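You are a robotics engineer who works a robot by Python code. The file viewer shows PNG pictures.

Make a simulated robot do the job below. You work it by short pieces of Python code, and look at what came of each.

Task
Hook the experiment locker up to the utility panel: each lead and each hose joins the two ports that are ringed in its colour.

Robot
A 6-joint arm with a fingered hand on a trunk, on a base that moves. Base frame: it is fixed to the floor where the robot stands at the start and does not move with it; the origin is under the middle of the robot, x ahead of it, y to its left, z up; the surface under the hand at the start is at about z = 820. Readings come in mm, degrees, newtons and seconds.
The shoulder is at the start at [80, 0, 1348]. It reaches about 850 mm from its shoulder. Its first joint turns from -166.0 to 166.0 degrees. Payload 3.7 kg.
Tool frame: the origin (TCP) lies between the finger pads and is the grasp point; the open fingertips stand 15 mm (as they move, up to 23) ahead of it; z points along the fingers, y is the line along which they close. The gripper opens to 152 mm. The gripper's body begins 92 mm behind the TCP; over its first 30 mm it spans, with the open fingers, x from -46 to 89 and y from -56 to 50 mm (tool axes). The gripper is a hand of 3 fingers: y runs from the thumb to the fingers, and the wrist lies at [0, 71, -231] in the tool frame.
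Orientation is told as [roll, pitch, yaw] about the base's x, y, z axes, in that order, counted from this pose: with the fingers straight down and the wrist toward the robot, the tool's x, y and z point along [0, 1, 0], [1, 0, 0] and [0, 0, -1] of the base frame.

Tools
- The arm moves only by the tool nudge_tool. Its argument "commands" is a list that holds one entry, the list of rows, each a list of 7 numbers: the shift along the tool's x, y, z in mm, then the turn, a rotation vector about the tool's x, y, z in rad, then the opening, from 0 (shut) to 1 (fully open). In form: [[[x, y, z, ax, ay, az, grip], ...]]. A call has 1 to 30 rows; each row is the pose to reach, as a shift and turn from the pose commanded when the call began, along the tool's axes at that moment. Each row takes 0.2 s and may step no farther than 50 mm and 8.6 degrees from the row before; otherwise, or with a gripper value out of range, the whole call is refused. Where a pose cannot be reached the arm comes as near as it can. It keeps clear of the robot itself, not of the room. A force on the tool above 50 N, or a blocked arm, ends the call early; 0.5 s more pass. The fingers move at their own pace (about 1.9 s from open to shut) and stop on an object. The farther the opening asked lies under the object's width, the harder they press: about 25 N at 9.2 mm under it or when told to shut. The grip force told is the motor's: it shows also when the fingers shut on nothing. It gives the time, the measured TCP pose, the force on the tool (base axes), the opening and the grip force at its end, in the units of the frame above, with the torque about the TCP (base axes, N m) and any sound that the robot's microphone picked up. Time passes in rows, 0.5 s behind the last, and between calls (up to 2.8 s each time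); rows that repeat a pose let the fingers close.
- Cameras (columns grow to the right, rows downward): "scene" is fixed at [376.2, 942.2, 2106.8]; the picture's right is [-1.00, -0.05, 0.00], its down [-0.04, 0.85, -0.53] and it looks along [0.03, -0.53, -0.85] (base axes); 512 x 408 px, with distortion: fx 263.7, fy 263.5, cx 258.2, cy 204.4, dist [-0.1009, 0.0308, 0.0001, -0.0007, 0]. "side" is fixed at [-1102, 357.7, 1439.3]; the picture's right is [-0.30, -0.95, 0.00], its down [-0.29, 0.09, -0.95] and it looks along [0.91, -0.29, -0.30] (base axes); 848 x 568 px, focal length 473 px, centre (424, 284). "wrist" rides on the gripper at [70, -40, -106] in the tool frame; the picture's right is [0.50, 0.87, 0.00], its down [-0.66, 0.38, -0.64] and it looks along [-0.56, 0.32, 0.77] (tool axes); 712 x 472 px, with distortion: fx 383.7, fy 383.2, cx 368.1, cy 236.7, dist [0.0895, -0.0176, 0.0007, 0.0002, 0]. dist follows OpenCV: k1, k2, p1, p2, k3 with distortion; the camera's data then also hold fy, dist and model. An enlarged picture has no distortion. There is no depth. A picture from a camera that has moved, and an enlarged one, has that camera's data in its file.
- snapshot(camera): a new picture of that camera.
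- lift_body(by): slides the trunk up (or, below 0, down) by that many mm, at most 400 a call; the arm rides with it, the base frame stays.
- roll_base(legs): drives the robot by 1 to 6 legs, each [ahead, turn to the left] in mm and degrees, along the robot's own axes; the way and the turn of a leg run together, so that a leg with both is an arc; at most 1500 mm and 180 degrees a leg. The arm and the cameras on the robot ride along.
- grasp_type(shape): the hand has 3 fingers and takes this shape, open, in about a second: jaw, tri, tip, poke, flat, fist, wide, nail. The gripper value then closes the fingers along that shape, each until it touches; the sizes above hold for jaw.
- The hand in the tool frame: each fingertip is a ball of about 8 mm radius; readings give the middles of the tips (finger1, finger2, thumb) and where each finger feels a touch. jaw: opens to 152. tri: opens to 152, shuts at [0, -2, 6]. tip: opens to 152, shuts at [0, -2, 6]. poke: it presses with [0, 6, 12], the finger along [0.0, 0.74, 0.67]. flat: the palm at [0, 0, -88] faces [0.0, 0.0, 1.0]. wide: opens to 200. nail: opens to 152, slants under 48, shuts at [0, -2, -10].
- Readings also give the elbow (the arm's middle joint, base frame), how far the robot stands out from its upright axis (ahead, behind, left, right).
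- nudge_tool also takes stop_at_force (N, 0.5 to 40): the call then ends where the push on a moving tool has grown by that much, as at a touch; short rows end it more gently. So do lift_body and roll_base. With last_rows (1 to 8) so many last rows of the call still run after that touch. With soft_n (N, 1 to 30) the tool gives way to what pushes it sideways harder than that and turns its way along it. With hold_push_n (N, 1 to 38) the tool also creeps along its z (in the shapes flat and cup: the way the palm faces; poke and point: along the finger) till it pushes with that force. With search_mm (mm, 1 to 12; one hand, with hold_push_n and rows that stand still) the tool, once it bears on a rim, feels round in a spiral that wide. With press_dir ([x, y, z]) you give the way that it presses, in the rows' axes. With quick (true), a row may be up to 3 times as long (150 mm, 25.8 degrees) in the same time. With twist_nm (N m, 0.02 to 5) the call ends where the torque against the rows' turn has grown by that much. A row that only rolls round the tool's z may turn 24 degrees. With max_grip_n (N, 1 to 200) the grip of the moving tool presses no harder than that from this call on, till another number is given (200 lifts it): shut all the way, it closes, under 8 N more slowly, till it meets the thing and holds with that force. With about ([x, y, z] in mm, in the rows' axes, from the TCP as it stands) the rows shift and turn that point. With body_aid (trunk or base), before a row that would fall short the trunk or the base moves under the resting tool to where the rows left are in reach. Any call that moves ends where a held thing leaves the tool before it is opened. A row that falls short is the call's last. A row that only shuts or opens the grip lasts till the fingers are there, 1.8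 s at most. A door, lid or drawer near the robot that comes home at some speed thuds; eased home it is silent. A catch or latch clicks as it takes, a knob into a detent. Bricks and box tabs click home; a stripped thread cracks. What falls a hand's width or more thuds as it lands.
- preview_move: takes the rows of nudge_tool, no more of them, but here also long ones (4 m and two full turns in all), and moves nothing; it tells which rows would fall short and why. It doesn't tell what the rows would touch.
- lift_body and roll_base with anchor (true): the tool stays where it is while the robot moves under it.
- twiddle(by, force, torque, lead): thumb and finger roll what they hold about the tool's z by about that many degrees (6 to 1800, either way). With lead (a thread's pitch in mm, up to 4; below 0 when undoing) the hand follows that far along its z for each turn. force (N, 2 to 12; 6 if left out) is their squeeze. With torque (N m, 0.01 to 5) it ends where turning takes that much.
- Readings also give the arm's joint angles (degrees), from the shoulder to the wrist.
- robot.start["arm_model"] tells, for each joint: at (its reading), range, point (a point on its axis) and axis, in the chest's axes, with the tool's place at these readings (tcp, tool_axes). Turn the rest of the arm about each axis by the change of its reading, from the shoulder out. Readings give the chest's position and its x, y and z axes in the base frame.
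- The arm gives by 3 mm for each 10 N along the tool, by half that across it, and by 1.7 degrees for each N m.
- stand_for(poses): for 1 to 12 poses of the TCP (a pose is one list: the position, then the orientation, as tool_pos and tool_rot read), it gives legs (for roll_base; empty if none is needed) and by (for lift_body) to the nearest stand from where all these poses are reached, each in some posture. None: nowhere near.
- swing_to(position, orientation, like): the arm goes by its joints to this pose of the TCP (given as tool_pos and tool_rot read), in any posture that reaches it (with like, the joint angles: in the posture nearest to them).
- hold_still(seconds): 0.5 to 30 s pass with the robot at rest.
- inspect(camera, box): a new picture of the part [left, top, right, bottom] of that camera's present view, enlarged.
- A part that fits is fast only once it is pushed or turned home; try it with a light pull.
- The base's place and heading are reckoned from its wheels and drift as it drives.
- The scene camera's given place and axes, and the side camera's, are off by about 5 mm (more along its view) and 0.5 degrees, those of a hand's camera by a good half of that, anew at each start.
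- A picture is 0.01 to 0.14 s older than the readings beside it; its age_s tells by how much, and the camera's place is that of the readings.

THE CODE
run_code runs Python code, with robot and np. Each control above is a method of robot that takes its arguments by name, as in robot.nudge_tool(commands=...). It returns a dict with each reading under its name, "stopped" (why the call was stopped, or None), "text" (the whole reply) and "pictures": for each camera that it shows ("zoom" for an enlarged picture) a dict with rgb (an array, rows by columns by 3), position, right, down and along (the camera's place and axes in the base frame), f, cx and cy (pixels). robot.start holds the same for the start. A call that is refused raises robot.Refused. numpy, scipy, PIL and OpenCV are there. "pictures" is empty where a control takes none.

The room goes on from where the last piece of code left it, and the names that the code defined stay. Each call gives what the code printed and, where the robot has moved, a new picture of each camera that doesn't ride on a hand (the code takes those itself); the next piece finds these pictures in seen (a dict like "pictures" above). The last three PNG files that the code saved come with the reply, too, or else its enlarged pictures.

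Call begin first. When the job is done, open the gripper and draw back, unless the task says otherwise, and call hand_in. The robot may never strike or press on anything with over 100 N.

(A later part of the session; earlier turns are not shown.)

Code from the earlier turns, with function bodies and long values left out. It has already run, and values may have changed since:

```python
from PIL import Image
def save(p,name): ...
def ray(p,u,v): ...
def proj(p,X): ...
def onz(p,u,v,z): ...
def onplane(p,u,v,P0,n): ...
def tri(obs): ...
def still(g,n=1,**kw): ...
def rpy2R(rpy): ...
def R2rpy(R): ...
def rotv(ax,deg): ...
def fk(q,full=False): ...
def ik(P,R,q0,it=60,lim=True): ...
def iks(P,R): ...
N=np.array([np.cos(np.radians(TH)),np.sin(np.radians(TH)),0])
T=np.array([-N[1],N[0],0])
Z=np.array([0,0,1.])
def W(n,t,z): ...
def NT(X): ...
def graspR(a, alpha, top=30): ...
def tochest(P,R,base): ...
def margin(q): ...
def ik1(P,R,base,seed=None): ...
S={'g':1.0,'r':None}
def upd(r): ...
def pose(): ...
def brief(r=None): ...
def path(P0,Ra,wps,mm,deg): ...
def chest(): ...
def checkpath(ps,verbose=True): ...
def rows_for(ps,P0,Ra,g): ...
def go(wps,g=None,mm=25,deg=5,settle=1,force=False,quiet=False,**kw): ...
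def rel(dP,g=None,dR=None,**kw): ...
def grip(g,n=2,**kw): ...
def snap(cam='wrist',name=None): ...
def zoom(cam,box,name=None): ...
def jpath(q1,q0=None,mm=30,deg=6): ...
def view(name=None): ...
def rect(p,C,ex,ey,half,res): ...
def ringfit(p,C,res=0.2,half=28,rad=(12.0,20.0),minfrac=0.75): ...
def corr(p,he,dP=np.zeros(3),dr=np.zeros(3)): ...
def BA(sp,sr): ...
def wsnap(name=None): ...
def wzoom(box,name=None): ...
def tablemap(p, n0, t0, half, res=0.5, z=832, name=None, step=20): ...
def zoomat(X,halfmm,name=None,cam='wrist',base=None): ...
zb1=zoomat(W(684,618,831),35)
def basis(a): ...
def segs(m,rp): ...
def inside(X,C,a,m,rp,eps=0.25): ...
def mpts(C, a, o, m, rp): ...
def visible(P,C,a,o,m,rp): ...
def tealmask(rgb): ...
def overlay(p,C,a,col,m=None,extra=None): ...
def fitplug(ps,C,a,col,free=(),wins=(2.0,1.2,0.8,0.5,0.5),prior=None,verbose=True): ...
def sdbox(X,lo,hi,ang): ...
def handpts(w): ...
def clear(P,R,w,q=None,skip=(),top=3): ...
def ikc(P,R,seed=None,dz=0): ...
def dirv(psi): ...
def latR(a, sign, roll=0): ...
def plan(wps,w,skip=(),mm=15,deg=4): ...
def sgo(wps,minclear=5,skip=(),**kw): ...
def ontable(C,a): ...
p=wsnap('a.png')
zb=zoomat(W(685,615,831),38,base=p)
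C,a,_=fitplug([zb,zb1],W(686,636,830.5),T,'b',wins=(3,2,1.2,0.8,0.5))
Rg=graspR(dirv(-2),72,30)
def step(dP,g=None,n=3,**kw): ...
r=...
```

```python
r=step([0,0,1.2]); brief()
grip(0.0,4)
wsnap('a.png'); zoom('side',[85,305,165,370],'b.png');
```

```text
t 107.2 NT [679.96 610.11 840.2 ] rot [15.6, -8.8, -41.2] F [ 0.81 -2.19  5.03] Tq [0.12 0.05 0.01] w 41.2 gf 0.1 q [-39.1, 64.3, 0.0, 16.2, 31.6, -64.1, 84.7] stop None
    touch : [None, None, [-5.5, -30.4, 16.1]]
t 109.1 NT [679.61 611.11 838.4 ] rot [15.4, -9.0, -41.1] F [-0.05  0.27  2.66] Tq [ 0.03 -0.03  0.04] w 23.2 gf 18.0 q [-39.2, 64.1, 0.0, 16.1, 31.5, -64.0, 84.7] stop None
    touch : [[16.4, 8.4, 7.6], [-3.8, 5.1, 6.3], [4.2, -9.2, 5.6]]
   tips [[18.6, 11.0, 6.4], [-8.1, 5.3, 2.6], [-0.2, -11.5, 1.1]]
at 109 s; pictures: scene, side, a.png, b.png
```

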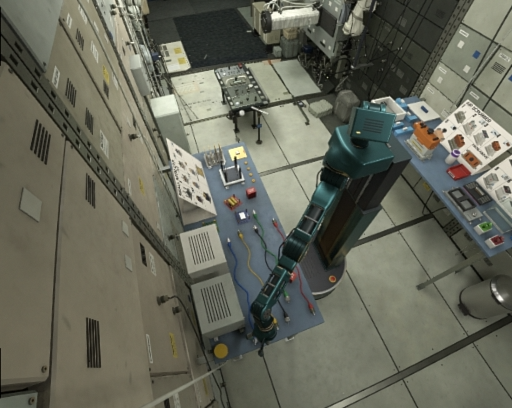

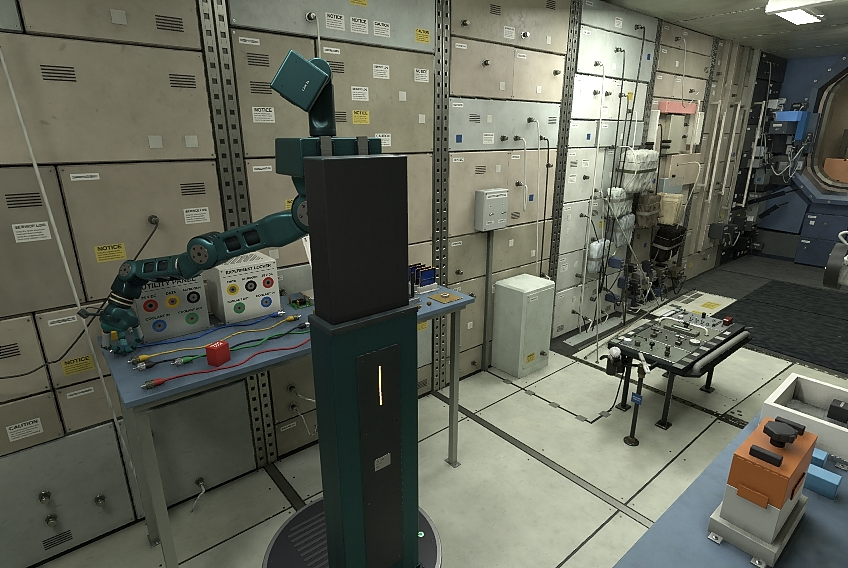

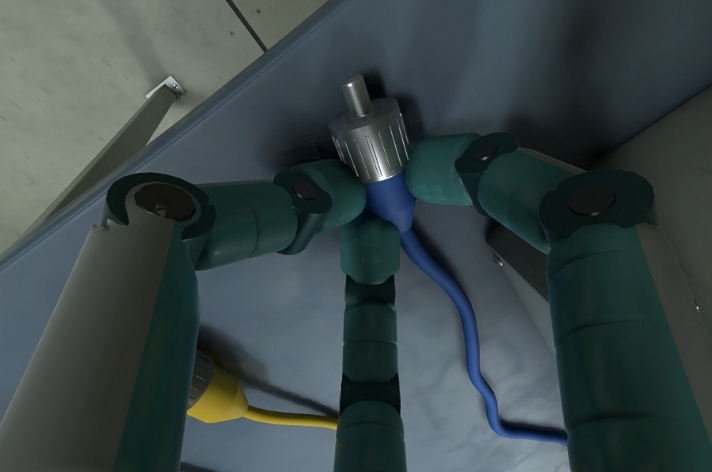

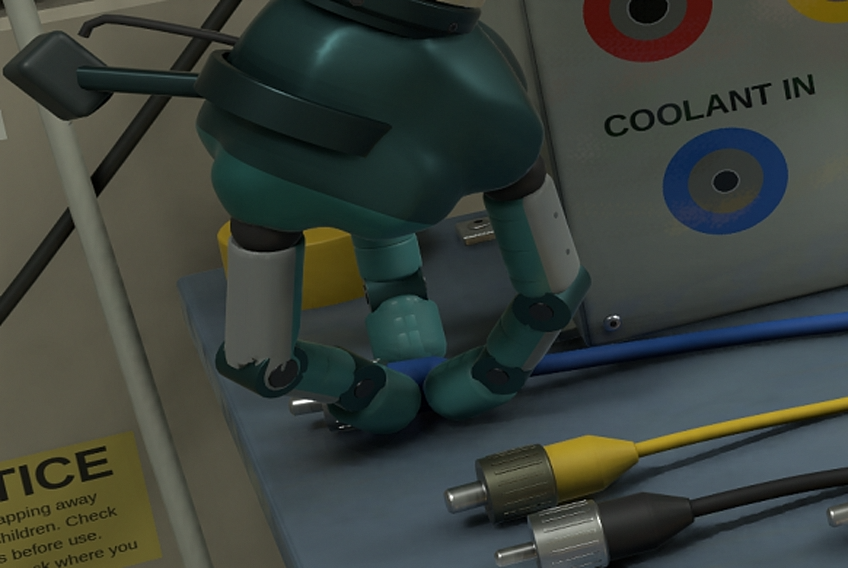

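```python
rel([0,0,20],mm=5,settle=2); print(S['r']['fingertips'])
P,R=pose()
p=wsnap(); zb=zoomat(P+R@[8,5,6]+5*T,36,base=p)
a0=dirv(75); C0=P+R@[7,4,6]+24*a0
C,a,_=fitplug([zb],C0,a0,'b',wins=(4,3,2,1.2,0.8,0.5))
overlay(zb,C,a,'b').save('a.png'); zoom('side',[85,300,185,375],'b.png'); zoom('scene',[205,290,295,370],'c.png')
print(R.T@(C-P),R.T@a)
```

```text
t 110.5 NT [678.48 610.71 857.9 ] rot [15.5, -8.9, -41.1] F [-0.36 -0.18 -0.35] Tq [-0.01  0.    0.01] w 22.7 gf 17.7 q [-39.2, 59.7, 0.0, 30.5, 29.5, -72.5, 90.1] stop None
    touch : [[15.6, 8.0, 7.8], [-3.7, 5.3, 8.2], [4.5, -8.8, 5.5]]
[[18.6, 11.0, 6.4], [-8.1, 5.3, 2.6], [0.4, -11.4, 2.3]]
fit n 80 inl 0.7 C [694.24 622.92 832.75] a [0.281, 0.945, -0.169] {}
[12.38 -7.61 28.61] [ 0.64 -0.73  0.24]
at 111 s; pictures: scene, side, a.png, b.png, c.png
```

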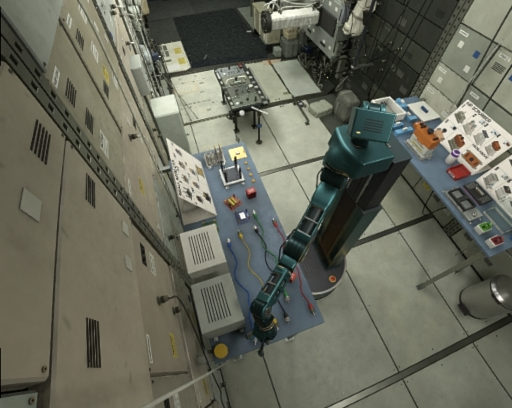

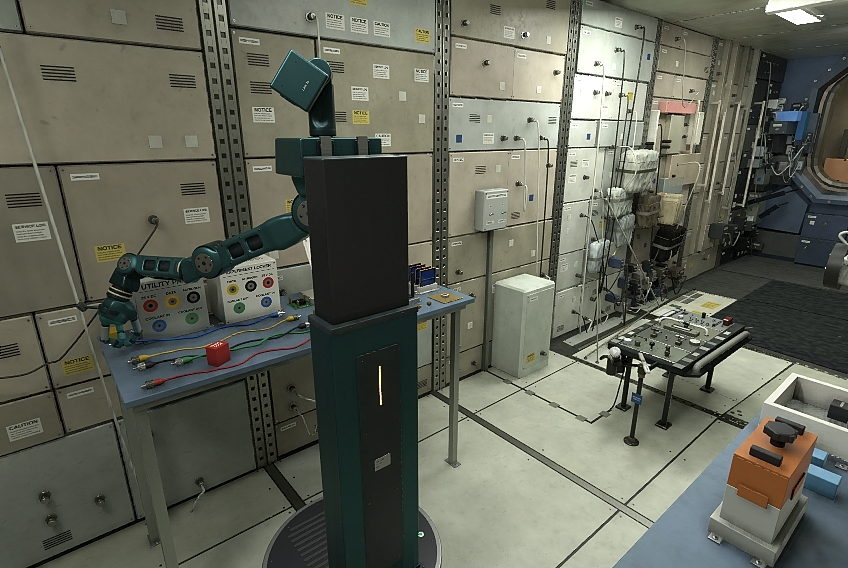

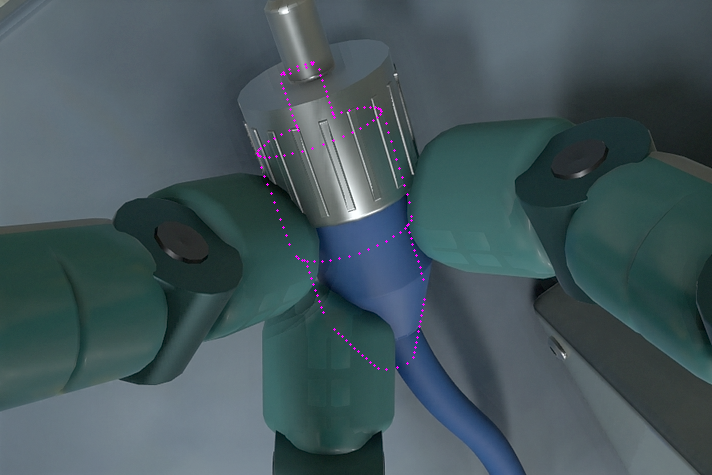

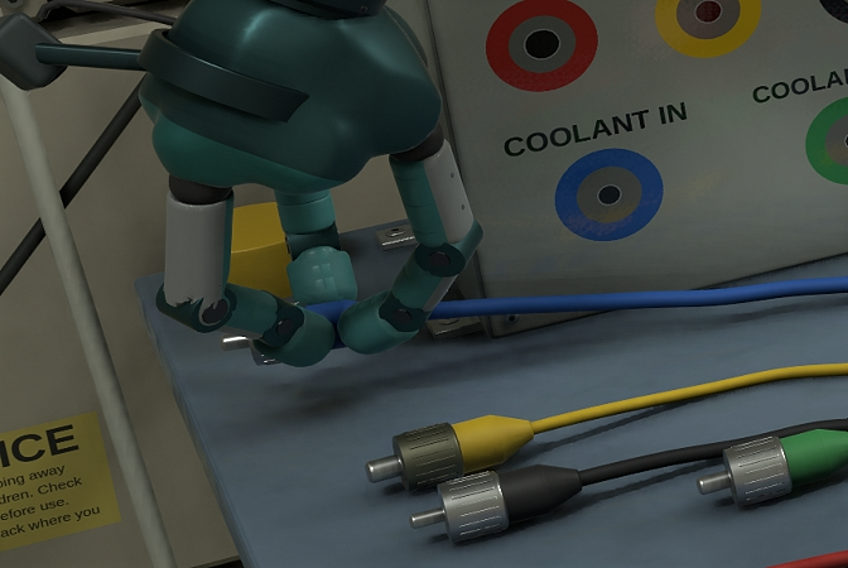

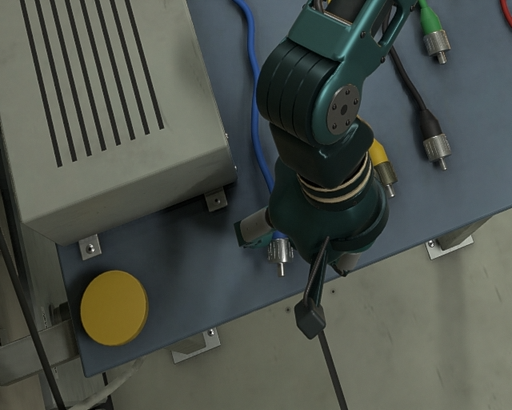

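```python
P,R=pose(); Bt=np.array([7,4,6.]); B=P+R@Bt
for roll in (0,10,18):
    R1=rotv(Z,-55)@rotv(dirv(75),roll)@R; B1=W(668,620,B[2]); P1=B1-R1@Bt
    print(roll,NT(R1[:,2])); plan([(P1,R1),(P1-20*Z,R1)],23)
```

```text
0 [ 0.17 -0.26 -0.95]
path: rows 16 margin 0.0 err 13.7 end q [-48.  71.   0.   2.  -5. -39. 161.]
  clearance [(1.9, 'table', 'th2', 15), (30.0, 'U', 'f10', 9), (63.0, 'puck', 'f11', 0)]
10 [ 0.11 -0.1  -0.99]
path: rows 16 margin 16.5 err 0.0 end q [-44.  60.   0.  27.   8. -49. 154.]
  clearance [(4.2, 'table', 'f22', 15), (22.8, 'U', 'f10', 10), (62.7, 'puck', 'f11', 0)]
18 [ 0.06  0.03 -1.  ]
path: rows 17 margin 18.9 err 0.0 end q [-41.  54.   0.  39.  17. -53. 151.]
  clearance [(6.1, 'table', 'f22', 16), (16.9, 'U', 'f10', 12), (62.5, 'puck', 'f11', 0)]
at 111 s; pictures: none, as the robot has not moved
```

```python
R1=rotv(Z,-55)@rotv(dirv(75),15)@R; B1=W(668,620,B[2]); P1=B1-R1@Bt
sgo([(P1,R1)],mm=10,deg=3,settle=2); print(S['r']['fingertips'])
wsnap('a.png')
r=rel([0,0,-24],mm=2,stop_at_force=2.5,settle=0)
grip(0.25,3)
rel([0,0,45],mm=10,settle=2)
p=wsnap('b.png'); tablemap(p,640,580,(100,100),0.25,z=830,name='c.png')
```

```text
path: rows 15 margin 18.0 err 0.0 end q [-42.  55.   0.  41.  13. -57. 154.]
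  clearance [(19.1, 'U', 'f10', 12), (22.0, 'table', 'f22', 0), (62.6, 'puck', 'f11', 0)]
t 115.0 NT [664.32 628.51 861.5 ] rot [4.5, 1.5, -95.1] F [ 0.32 -0.1  -0.53] Tq [-0.01 -0.01  0.06] w 22.1 gf 17.6 q [-42.2, 55.0, 0.0, 40.4, 13.1, -55.6, 153.3] stop None
    touch : [[15.9, 8.6, 6.7], [-3.3, 4.9, 7.9], [4.3, -8.9, 6.5]]
[[18.6, 11.0, 6.4], [-8.1, 5.3, 2.6], [0.4, -11.4, 2.3]]
t 118.8 NT [665.15 628.71 843.8 ] rot [4.5, 1.5, -95.1] F [-0.02 -0.32  0.  ] Tq [-0.01  0.    0.02] w 21.3 gf 20.8 q [-42.2, 55.7, 0.0, 35.2, 13.9, -51.2, 151.9] stop stopped in row 12: the force on the tool changed by as much as was asked; the commanded pose now lies on the row's line, as far along as the tool got
    touch : [[15.6, 7.5, 7.5], [-3.1, 4.4, 8.9], [4.7, -9.6, 8.0]]
    stopped in row 12 : the force on the tool changed by as much as was asked; the commanded pose now lies on the row's line, as far along as the tool got
t 120.3 NT [664.48 628.12 843.3 ] rot [4.6, 1.5, -95.3] F [-0.24 -0.11  0.14] Tq [-0.01  0.    0.  ] w 37.8 gf 0.0 q [-42.2, 55.4, 0.0, 35.8, 13.8, -51.4, 152.0] stop None
   tips [[23.7, 14.0, 5.6], [-24.0, 14.2, 7.2], [-0.6, -28.2, 6.2]]
t 121.8 NT [664.44 626.95 888.  ] rot [4.6, 1.5, -95.3] F [ 0.15 -0.34  0.59] Tq [-0.02  0.04 -0.03] w 37.8 gf 0.0 q [-42.2, 55.0, 0.0, 46.6, 12.3, -61.5, 154.8] stop None
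at 122 s; pictures: scene, side, a.png, b.png, c.png
```

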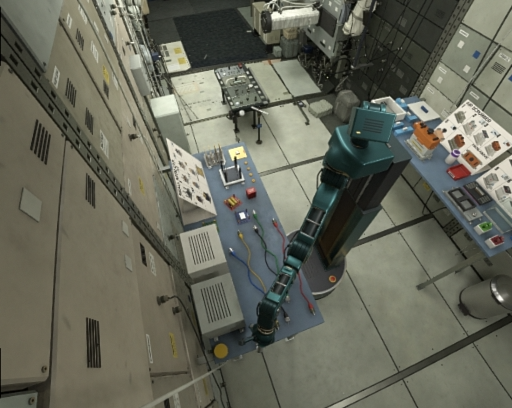

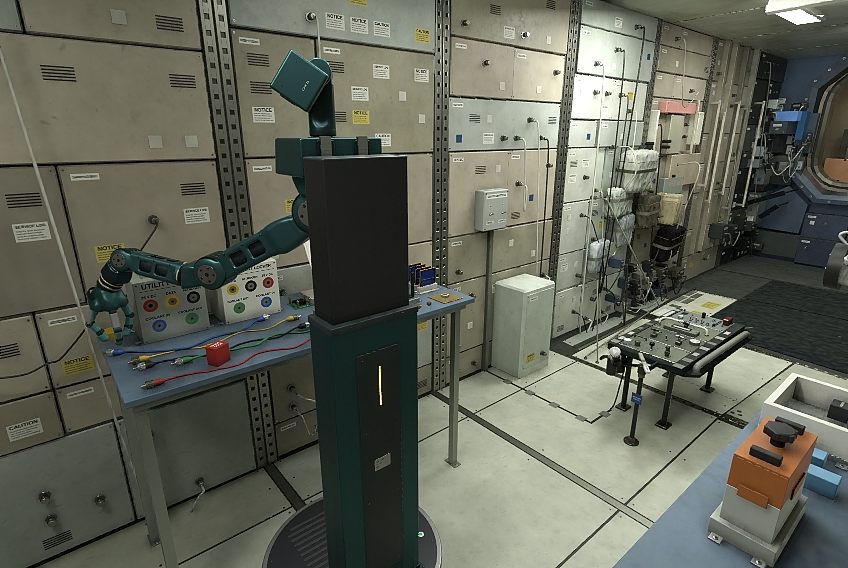

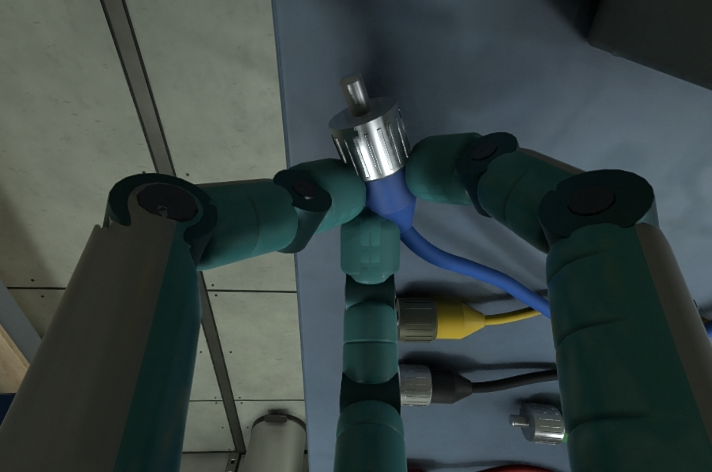

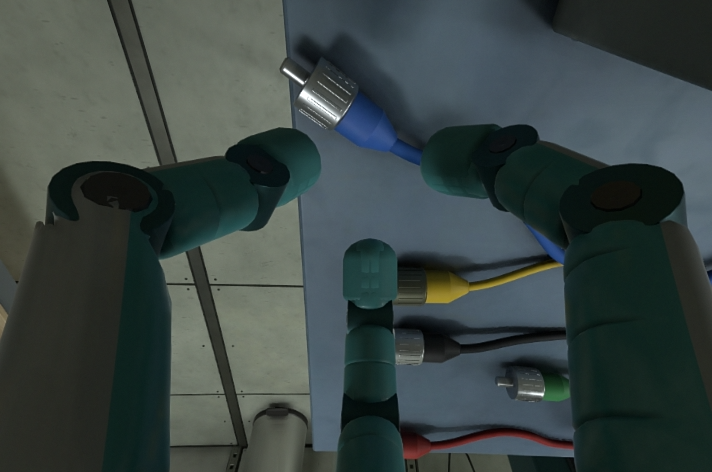

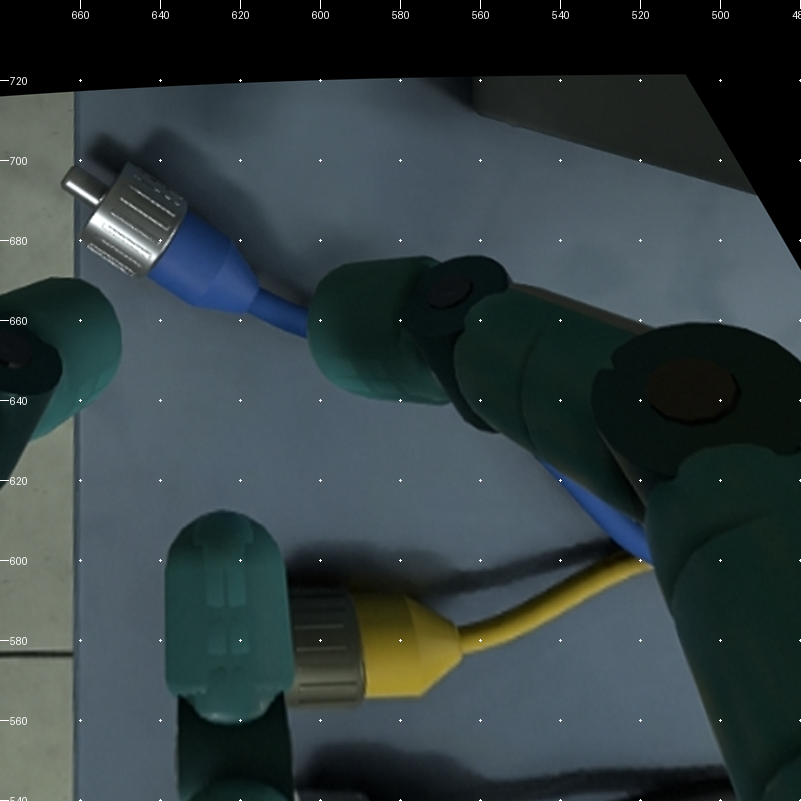

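```python
sgo([(W(620,600,960),graspR(dirv(20),55,30)),(W(600,560,990),graspR(dirv(30),40,20))])
grip(0.8)
p=wsnap('a.png'); tablemap(p,580,480,(220,150),0.4,z=826,name='b.png'); zoom('scene',[190,220,340,370],'c.png');
```

```text
path: rows 26 margin 10.7 err 0.0 end q [ -38.   28.    0.  114.   34. -101.   79.]
  clearance [(16.6, 'U', 'f10', 0), (55.3, 'table', 'f22', 0), (97.4, 'cube', 'arm', 23), (97.8, 'puck', 'f11', 0)]
t 126.7 NT [600.69 561.25 989.6 ] rot [47.7, -15.1, -24.7] F [ 0.41 -0.06 -0.4 ] Tq [-0.   -0.01  0.01] w 37.8 gf 0.0 q [-37.5, 27.4, 0.0, 113.4, 34.1, -101.3, 78.6] stop None
t 128.4 NT [600.35 560.95 989.8 ] rot [47.7, -15.1, -24.7] F [0.04 0.08 0.01] Tq [-0.03  0.    0.  ] w 119.4 gf 0.0 q [-37.6, 27.4, 0.0, 113.4, 34.1, -101.3, 78.6] stop None
   tips [[60.6, 34.1, 5.7], [-58.9, 33.7, 5.3], [-0.5, -69.7, 5.9]]
at 128 s; pictures: scene, side, a.png, b.png, c.png
```

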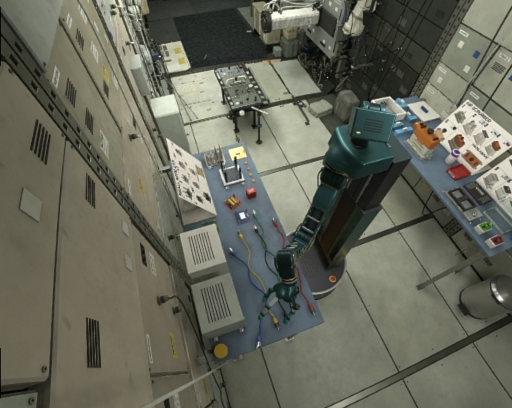

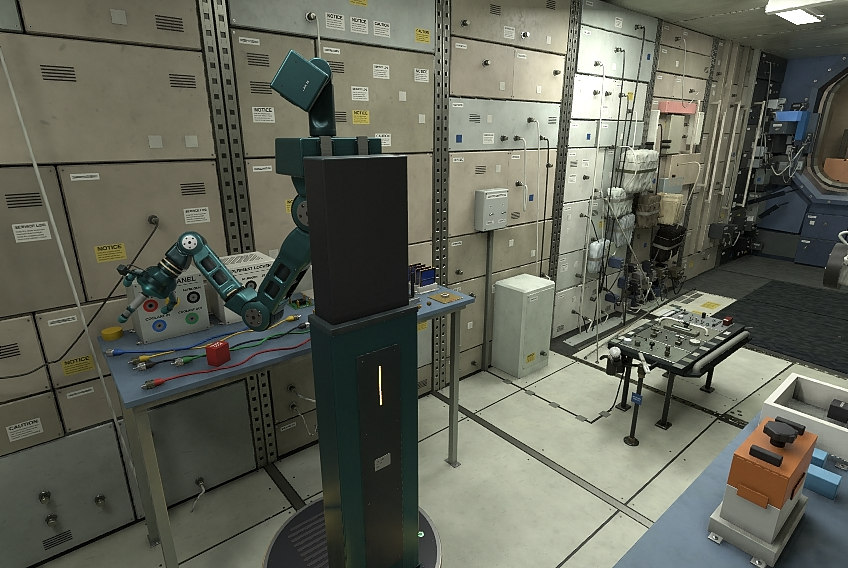

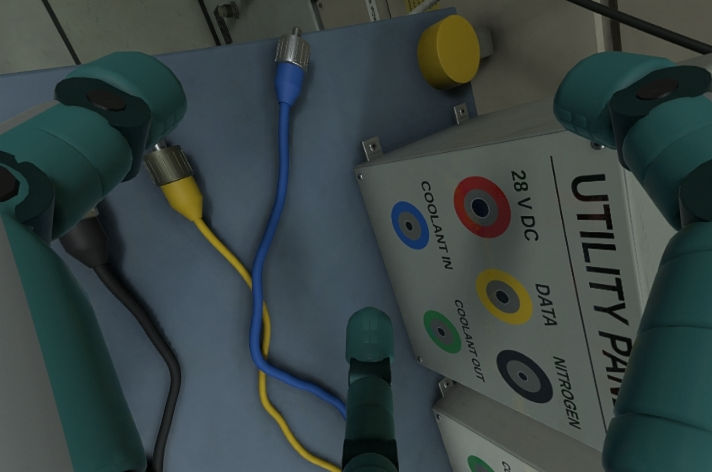

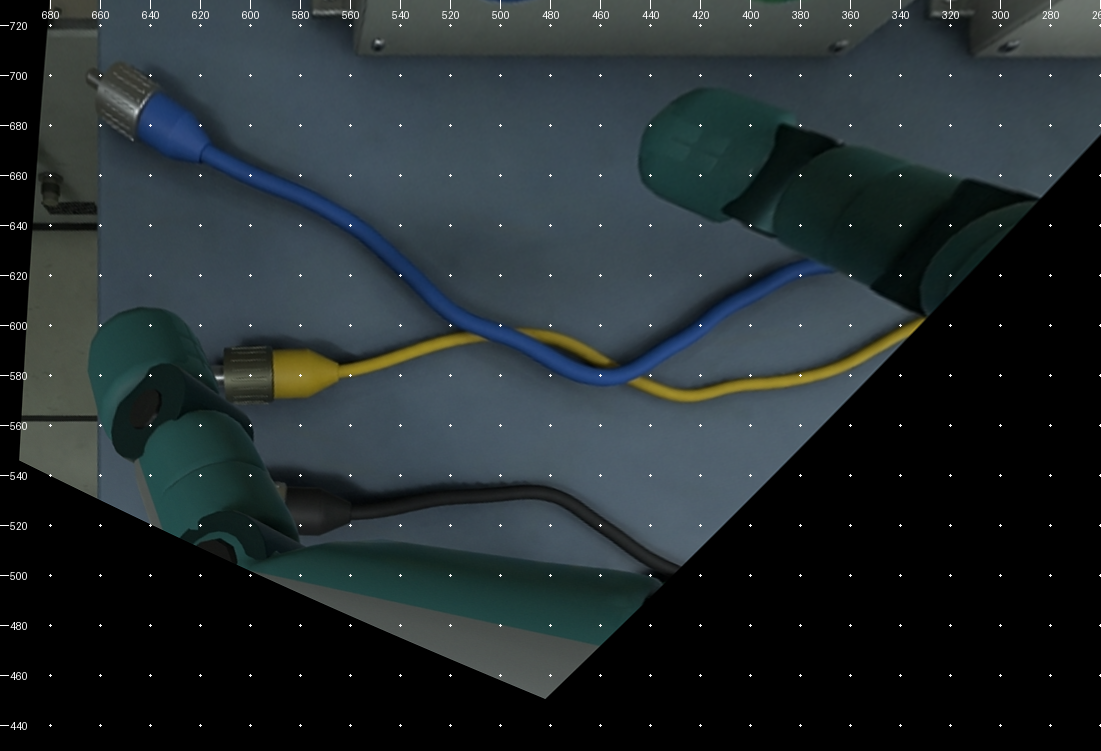

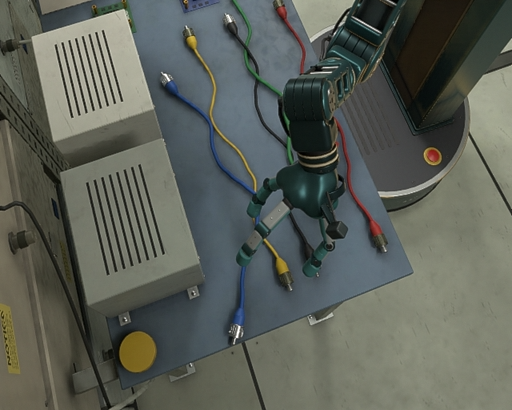

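```python
def handpts(w):
    rho=w/2+8; xs=[6,18,19.2,30.2,84]
    kn=(np.interp(rho,xs,[44,52.4,54,60.5,73.6]),np.interp(rho,xs,[-37,-38,-38,-41,-49])); di=(np.interp(rho,xs,[27,38.6,39.5,47.8,81]),np.interp(rho,xs,[-5,-6.3,-6.5,-10,-17]))
    u=np.array([di[0]-rho,di[1]-6]); u/=np.linalg.norm(u)
    ch=[(38,-92,10),(*kn,11.5),(*di,10),(rho+5*u[0],6+5*u[1],10.5)]; out=[];nm=[]
    for az,n in ((30,'f1'),(150,'f2'),(-90,'th')):
        e=np.array([np.cos(np.radians(az)),np.sin(np.radians(az))])
        for li,(A,B) in enumerate(zip(ch,ch[1:])):
            for f in (0.33,0.66,1):
                r,z,rad=np.array(A)*(1-f)+np.array(B)*f; out.append([*(r*e),z,rad]); nm.append(n+str(li))
    for az in range(0,360,30):
        e=np.array([np.cos(np.radians(az)),np.sin(np.radians(az))])
        for r,z,rad in ((34,-106,16),(28,-130,18)): out.append([*(r*e),z,rad]); nm.append('palm')
    out.append([75,-43,-113,19]); nm.append('cam')
    for f in (0.1,0.35,0.6): out.append([0,71*f,-146-85*f,33]); nm.append('flange')
    out.append([0,71,-231,46]); nm.append('wrist')
    return np.array(out),nm
def heading(a): return np.degrees(np.arctan2(a@T,a@N))
def findplug(n,t,psi,col,name='a.png',extra=()):
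    a=dirv(psi); C=W(n,t,830.4); z=zoomat(C-17*a,40)
    C,a,_=fitplug([z,*extra],C,a,col,wins=(4,3,2,1.2,0.8,0.5),prior=ontable); overlay(z,C,a,col).save(name); print('heading %.1f'%heading(a)); return C,a,z
def pickpose(C,a,al=35,s=22.5,dpsi=0,top=30,z=843):
    ah=dirv(heading(a)); P=C-s*ah; P[2]=z; return P,graspR(dirv(heading(a)+dpsi),al,top)
C,a,zz=findplug(690,654,58,'b')
for dpsi in (0,-8,-15):
    P,R=pickpose(C,a,dpsi=dpsi); q,e=ikc(P,R); print(dpsi,np.round(q),e.round(1),clear(P,R,30,q,top=4))
```

```text
fit n 139 inl 0.86 C [691.47 654.02 830.52] a [0.557, 0.831, -0.001] {}
heading 56.2
0 [-32.  43.   0.  49.  44. -82.  15.] 0.0 [(0.3, 'table', 'f22'), (7.8, 'U', 'f20'), (70.8, 'puck', 'f21'), (104.2, 'cube', 'arm')]
-8 [-34.  38.   0.  57.  42. -78.  25.] 0.0 [(0.3, 'table', 'f22'), (15.8, 'U', 'f20'), (76.0, 'puck', 'f21'), (89.3, 'cube', 'arm')]
-15 [-36.  36.   0.  62.  39. -74.  34.] 0.0 [(0.3, 'table', 'f22'), (23.7, 'U', 'f21'), (78.0, 'puck', 'f12'), (81.3, 'cube', 'arm')]
at 128 s; pictures: a.png
```

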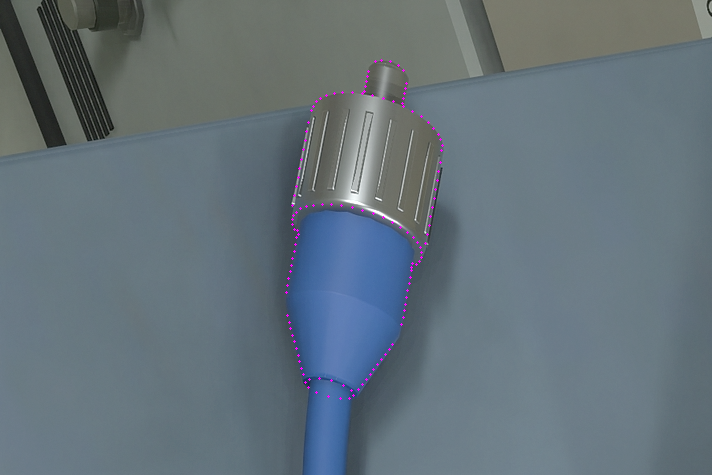

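```python
grip(0.21)
P,R=pickpose(C,a,dpsi=-3)
sgo([(P+70*Z-15*N,R),(P+22*Z,R)],mm=15,deg=4,settle=2)
C,a,zz2=findplug(*NT(C)[:2],heading(a),'b',extra=[zz]); wsnap('b.png'); zoom('side',[85,290,185,370],'c.png');
```

```text
t 130.7 NT [600.48 561.01 989.8 ] rot [47.7, -15.1, -24.7] F [ 0.2  -0.01  0.01] Tq [ 0.   -0.02 -0.01] w 30.7 gf 0.0 q [-37.5, 27.4, 0.0, 113.4, 34.1, -101.3, 78.6] stop None
   tips [[19.7, 11.0, 6.4], [-19.5, 10.8, 5.7], [0.4, -24.3, 5.8]]
path: rows 13 margin 14.5 err 0.0 end q [-32.  41.   0.  58.  43. -84.  22.]
  clearance [(10.4, 'U', 'f20', 12), (22.2, 'table', 'f22', 12), (72.7, 'puck', 'f21', 12), (96.2, 'cube', 'arm', 4)]
t 133.8 NT [679.64 635.47 865.8 ] rot [51.3, -24.1, 3.5] F [ 0.29 -0.05  0.09] Tq [-0.04  0.01 -0.01] w 30.9 gf 0.1 q [-32.3, 40.6, 0.0, 56.6, 43.5, -83.3, 21.1] stop None
fit n 226 inl 0.88 C [690.62 653.62 831.77] a [0.558, 0.83, -0.011] {}
heading 56.1
at 134 s; pictures: scene, side, a.png, b.png, c.png
```

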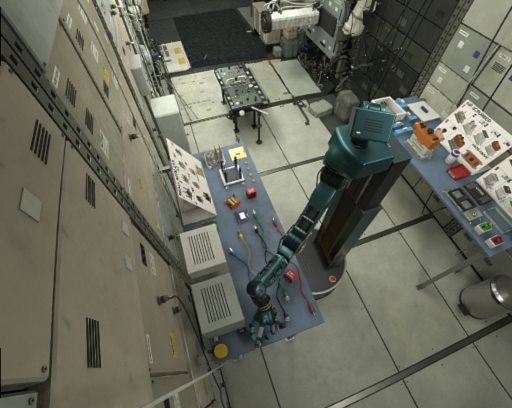

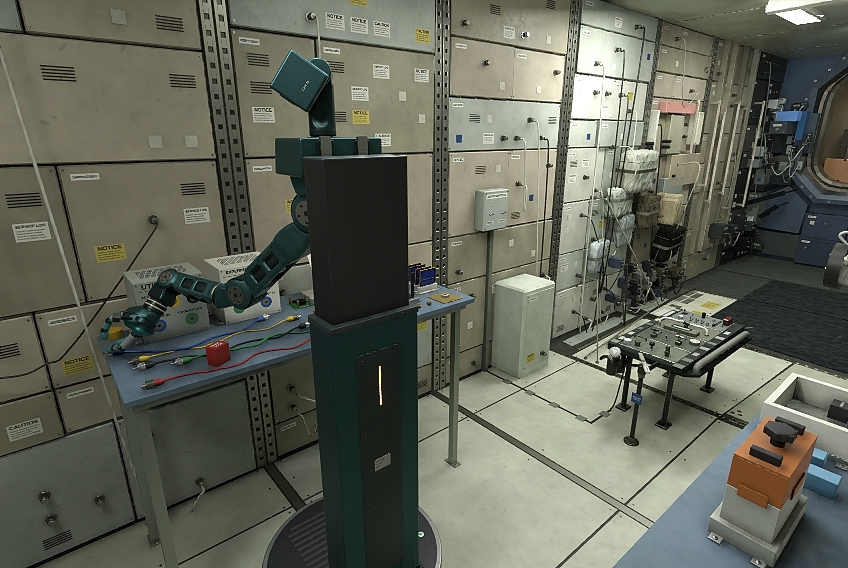

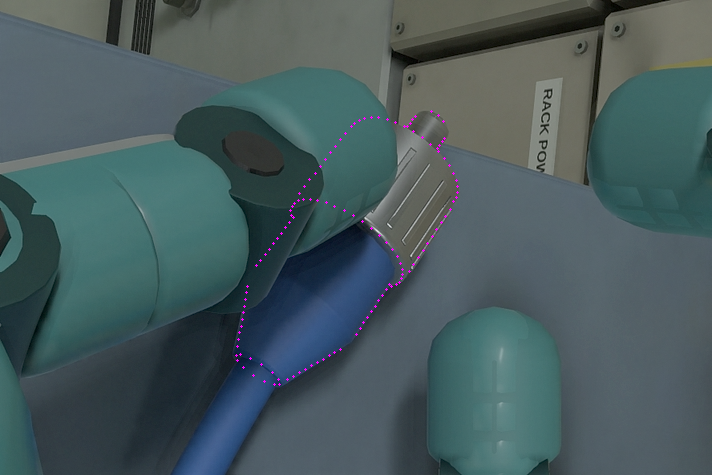

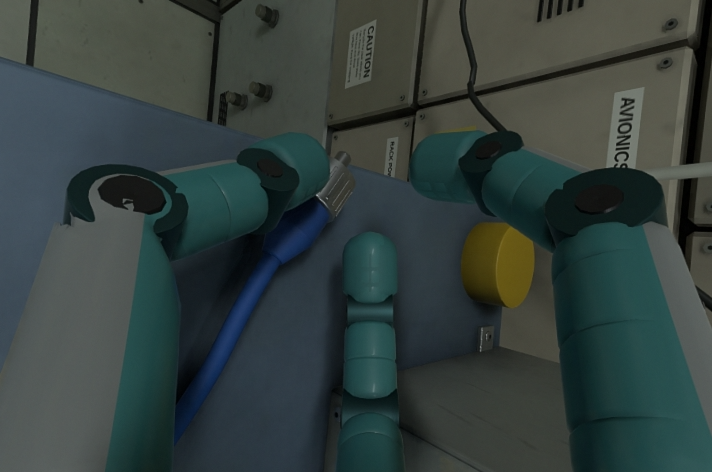

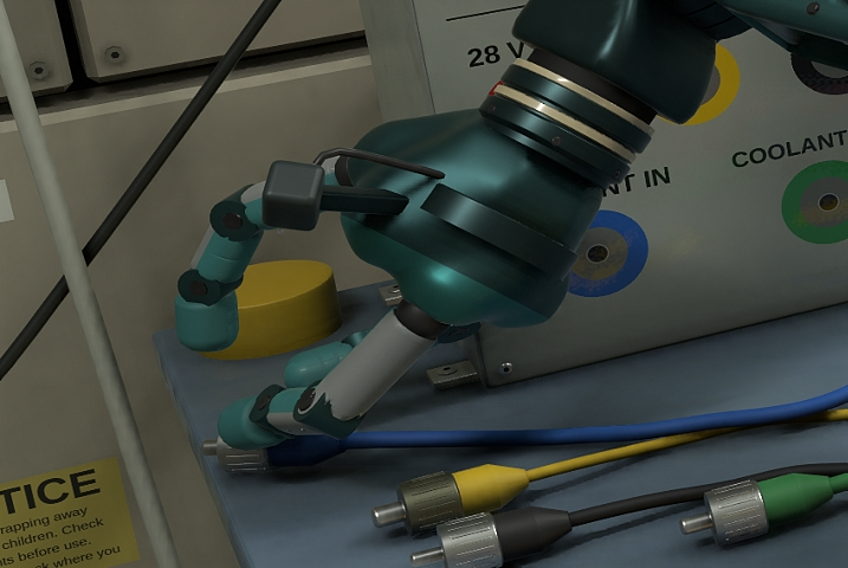

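```python
P,R=pickpose(C,a,dpsi=-3)
go([(P+8*Z,R)],mm=6,settle=2)
r=rel([0,0,-12],mm=1.5,stop_at_force=2.5,settle=0)
r=step([0,0,0]); brief()
grip(0.14,3)
def press(F,d=-Z,n=5,g=None,**kw):
    if g is not None: S['g']=g
    P,R=pose(); r=upd(robot.nudge_tool(commands=[[[0,0,0,0,0,0,S['g']]]*n],hold_push_n=F,press_dir=[float(x) for x in R.T@d],**kw)); brief(); return r
r=press(3); print(r['text'])
wsnap('a.png'); zoom('side',[85,305,165,370],'b.png');
```

```text
t 135.0 NT [676.93 634.63 851.1 ] rot [51.3, -24.1, 3.0] F [-0.11  0.   -0.25] Tq [ 0.02 -0.02  0.02] w 30.9 gf 0.0 q [-32.5, 40.0, 0.0, 54.6, 43.6, -81.0, 19.9] stop None
t 137.1 NT [677.19 634.74 845.4 ] rot [51.3, -24.1, 3.0] F [ 0.02 -0.22 -0.7 ] Tq [ 0.    0.   -0.03] w 30.8 gf 0.0 q [-32.6, 40.2, 0.0, 53.0, 43.7, -79.9, 19.0] stop stopped in row 8: the force on the tool changed by as much as was asked; the commanded pose now lies on the row's line, as far along as the tool got
    stopped in row 8 : the force on the tool changed by as much as was asked; the commanded pose now lies on the row's line, as far along as the tool got
t 137.8 NT [678.03 635.48 845.2 ] rot [51.3, -24.1, 3.0] F [ 0.14  0.11 -0.08] Tq [ 0.02  0.   -0.03] w 30.8 gf 0.0 q [-32.5, 40.4, 0.0, 52.7, 43.8, -79.9, 18.8] stop None
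t 139.3 NT [678.45 635.74 846.8 ] rot [51.3, -24.1, 3.0] F [-0.14 -0.03  0.33] Tq [ 0.    0.05 -0.01] w 20.5 gf 2.6 q [-32.5, 40.4, 0.0, 52.8, 43.8, -79.9, 18.8] stop None
    touch : [None, [-13.9, 3.2, 6.7], [-4.7, -14.0, 7.6]]
   tips [[11.0, 6.3, 4.4], [-15.8, 9.0, 5.1], [-0.5, -17.8, 6.4]]
t 140.5 NT [678.08 635.35 846.3 ] rot [51.4, -24.1, 3.0] F [ 0.37 -0.03  2.54] Tq [ 0.02  0.01 -0.01] w 22.4 gf 4.0 q [-32.4, 40.3, 0.0, 52.8, 43.8, -79.9, 18.8] stop None
    touch : [None, [-15.1, 2.4, 5.6], [-4.0, -13.9, 7.8]]
time_s: 140.5
tool_pos: [390.7, 843.1, 846.3]
tool_rot: [51.4, -24.1, 3.0]
contact_force: [0.3, 0.2, 2.8]
mean force: [0.36, 0.11, 2.54]
ft_torque: [0.01, 0.02, -0.01]
gripper_width: 22.4
grip_force: 4.0
shape: jaw
fingertips: [[12.4, 7.1, 3.2], [-15.8, 9.0, 5.1], [-0.5, -17.8, 6.4]]
touch: [-, [-15.1, 2.4, 5.6], [-4.0, -13.9, 7.8]]
joint angles: [-32.4, 40.3, 0.0, 52.8, 43.8, -79.9, 18.8]
elbow: [248.7, 448.7, 1023.7]
joints allow a turn about the tool's z of: [130.0, -200.0]
trunk travel left (down, up): [-621.0, 219.0]
robot x, y, heading: [26.5, 221.9, 21.2]
stands out: [591.0, 268.0, 471.0, 304.0]
chest position: [26.9, 223.2, 1265.2]
chest axes: [[0.9332, 0.3593, 0.0003], [-0.3593, 0.9332, 0.0002], [-0.0003, -0.0003, 1.0]]
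at 141 s; pictures: scene, side, a.png, b.png
```

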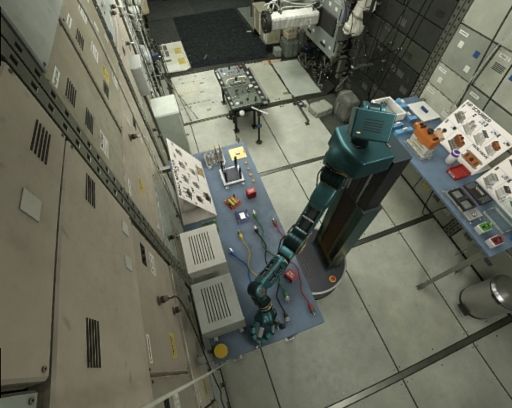

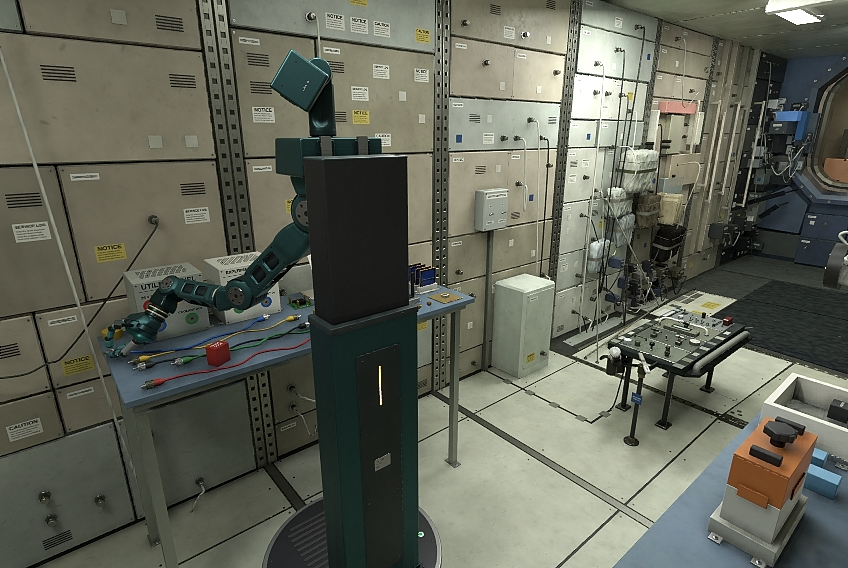

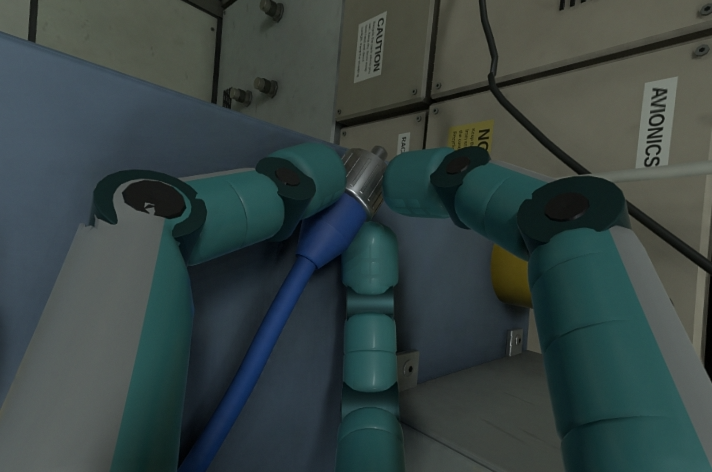

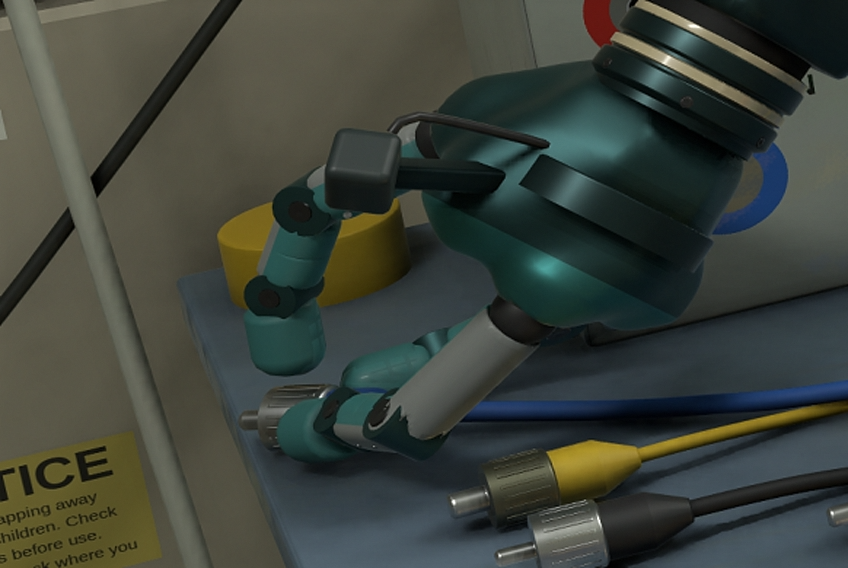

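```python
grip(0.17,3)
r=press(5,n=8); print(r['fingertips'])
r=grip(0.0,5)
def touches():
    import re
    r=S['r']; P,R=pose()
    return [None if t is None else NT(P+R@np.array(t)).round(1).tolist() for t in r.get('touch',[])]
print(touches())
wsnap('a.png'); zoom('side',[85,305,165,370],'b.png');
```

```text
t 141.3 NT [678.95 634.57 845.5 ] rot [51.3, -24.1, 3.0] F [ 0.06 -0.04  2.63] Tq [0.01 0.02 0.02] w 24.9 gf 0.2 q [-32.5, 40.3, 0.0, 52.8, 43.8, -79.8, 18.8] stop None
    touch : [None, [-14.8, 2.8, 7.0], [-5.4, -15.3, 7.2]]
   tips [[13.3, 7.7, 4.5], [-17.6, 10.0, 6.0], [-0.2, -20.2, 6.7]]
t 143.1 NT [677.65 634.55 840.3 ] rot [51.4, -24.2, 3.0] F [0.03 0.13 2.43] Tq [0.04 0.05 0.02] w 25.8 gf 0.0 q [-32.4, 40.2, 0.0, 51.7, 44.0, -79.0, 17.9] stop None
    touch : [None, [-16.3, 6.7, 6.0], [-3.7, -17.3, 10.7]]
[[13.3, 8.1, 4.1], [-17.9, 9.7, 6.0], [0.3, -20.6, 5.2]]
t 144.6 NT [679.18 635.66 846.7 ] rot [51.9, -24.7, 2.6] F [0.11 0.73 5.69] Tq [ 0.14 -0.07 -0.01] w 22.3 gf 25.1 q [-32.5, 40.5, 0.0, 51.8, 44.0, -78.8, 17.8] stop None
    touch : [[1.2, -1.0, 10.4], [-14.6, 3.3, 9.4], [-3.2, -11.6, 4.7]]
   tips [[2.5, 2.7, 0.2], [-14.9, 9.1, 3.4], [0.7, -15.6, 3.2]]
[[683.4, 643.6, 841.3], [688.3, 630.7, 832.4], [671.9, 640.0, 836.9]]
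at 145 s; pictures: scene, side, a.png, b.png
```

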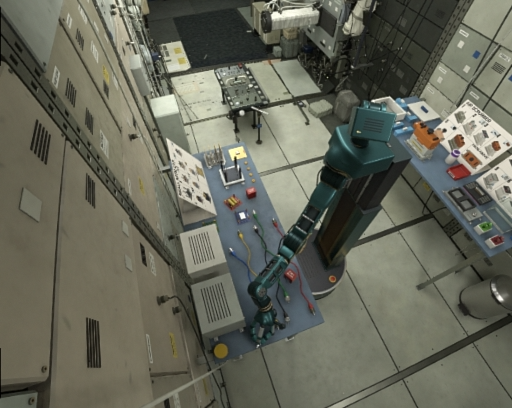

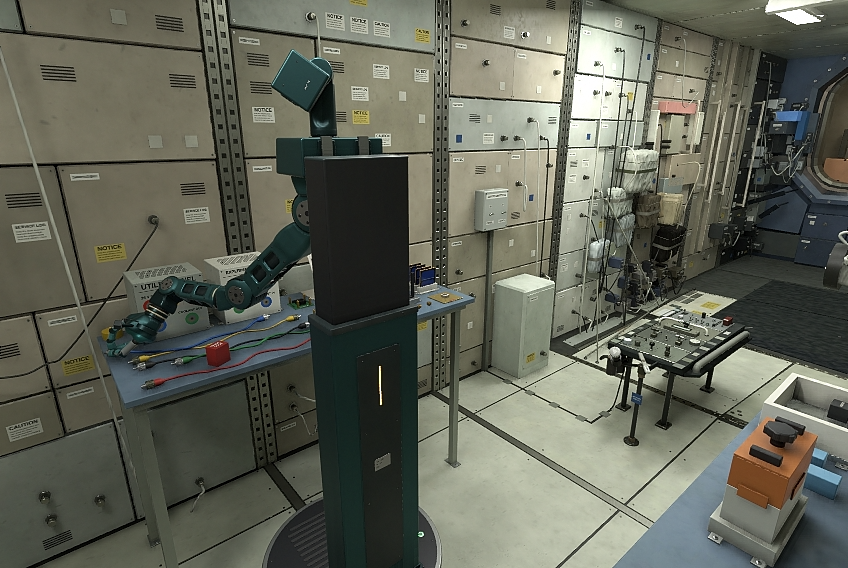

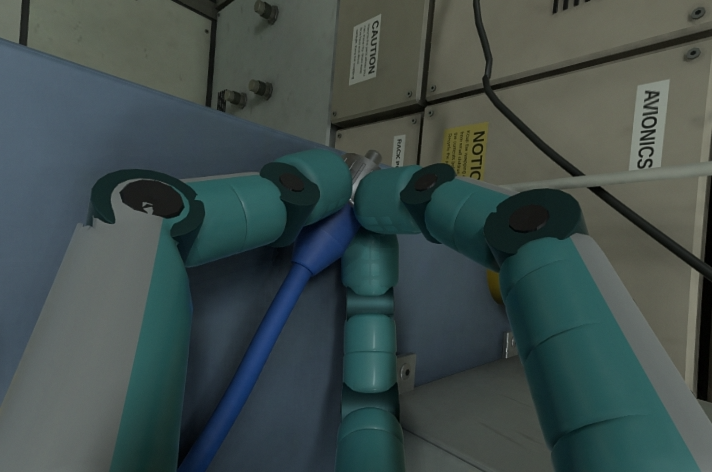

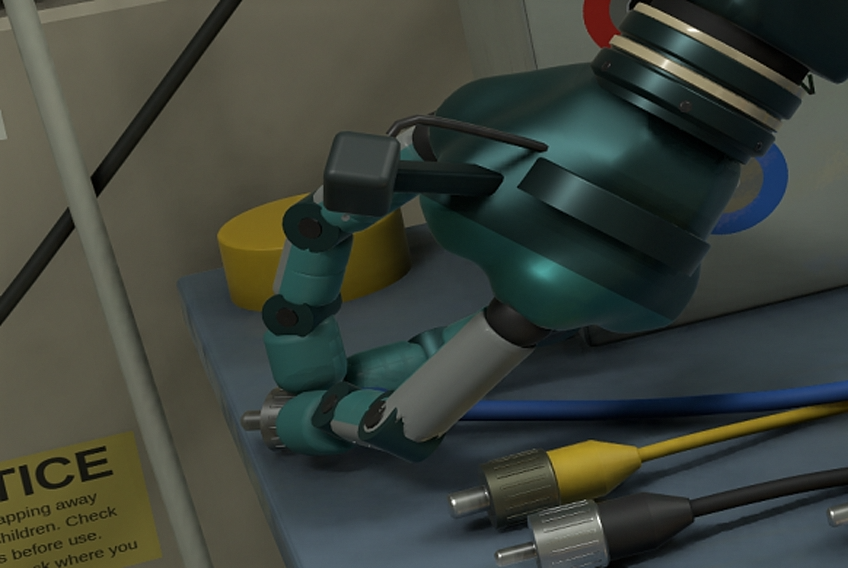

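```python
def fkpose(r=None):
    r=r or S['r']; c=np.array(r['chest position']); Rc=np.array(r['chest axes']).T; p,R=fk(np.array(r['joint angles'],float)); return Rc@p+c,Rc@R
rel([0,0,25],mm=4,settle=3); print(S['r']['fingertips'],NT(fkpose()[0]))
P,R=pose()
zw=zoomat(P+R@[-4,-2,8],32,'a.png'); zs=zoomat(P,45,'b.png',cam='side'); zc=zoomat(P,45,'c.png',cam='scene')
```

```text
t 146.3 NT [677.6  634.68 856.3 ] rot [50.8, -24.2, 3.2] F [0.09 0.5  0.4 ] Tq [-0.   -0.01  0.  ] w 7.1 gf 0.0 q [-32.5, 40.1, 0.0, 55.7, 43.2, -82.1, 20.9] stop stopped in row 6: the held thing left the tool; the commanded pose is now the measured one
    stopped in row 6 : the held thing left the tool; the commanded pose is now the measured one
[[8.7, 4.8, 6.5], [-10.0, 5.6, 5.4], [0.2, -13.1, 5.9]] [677.37 634.39 852.36]
at 147 s; pictures: scene, side, a.png, b.png, c.png
```

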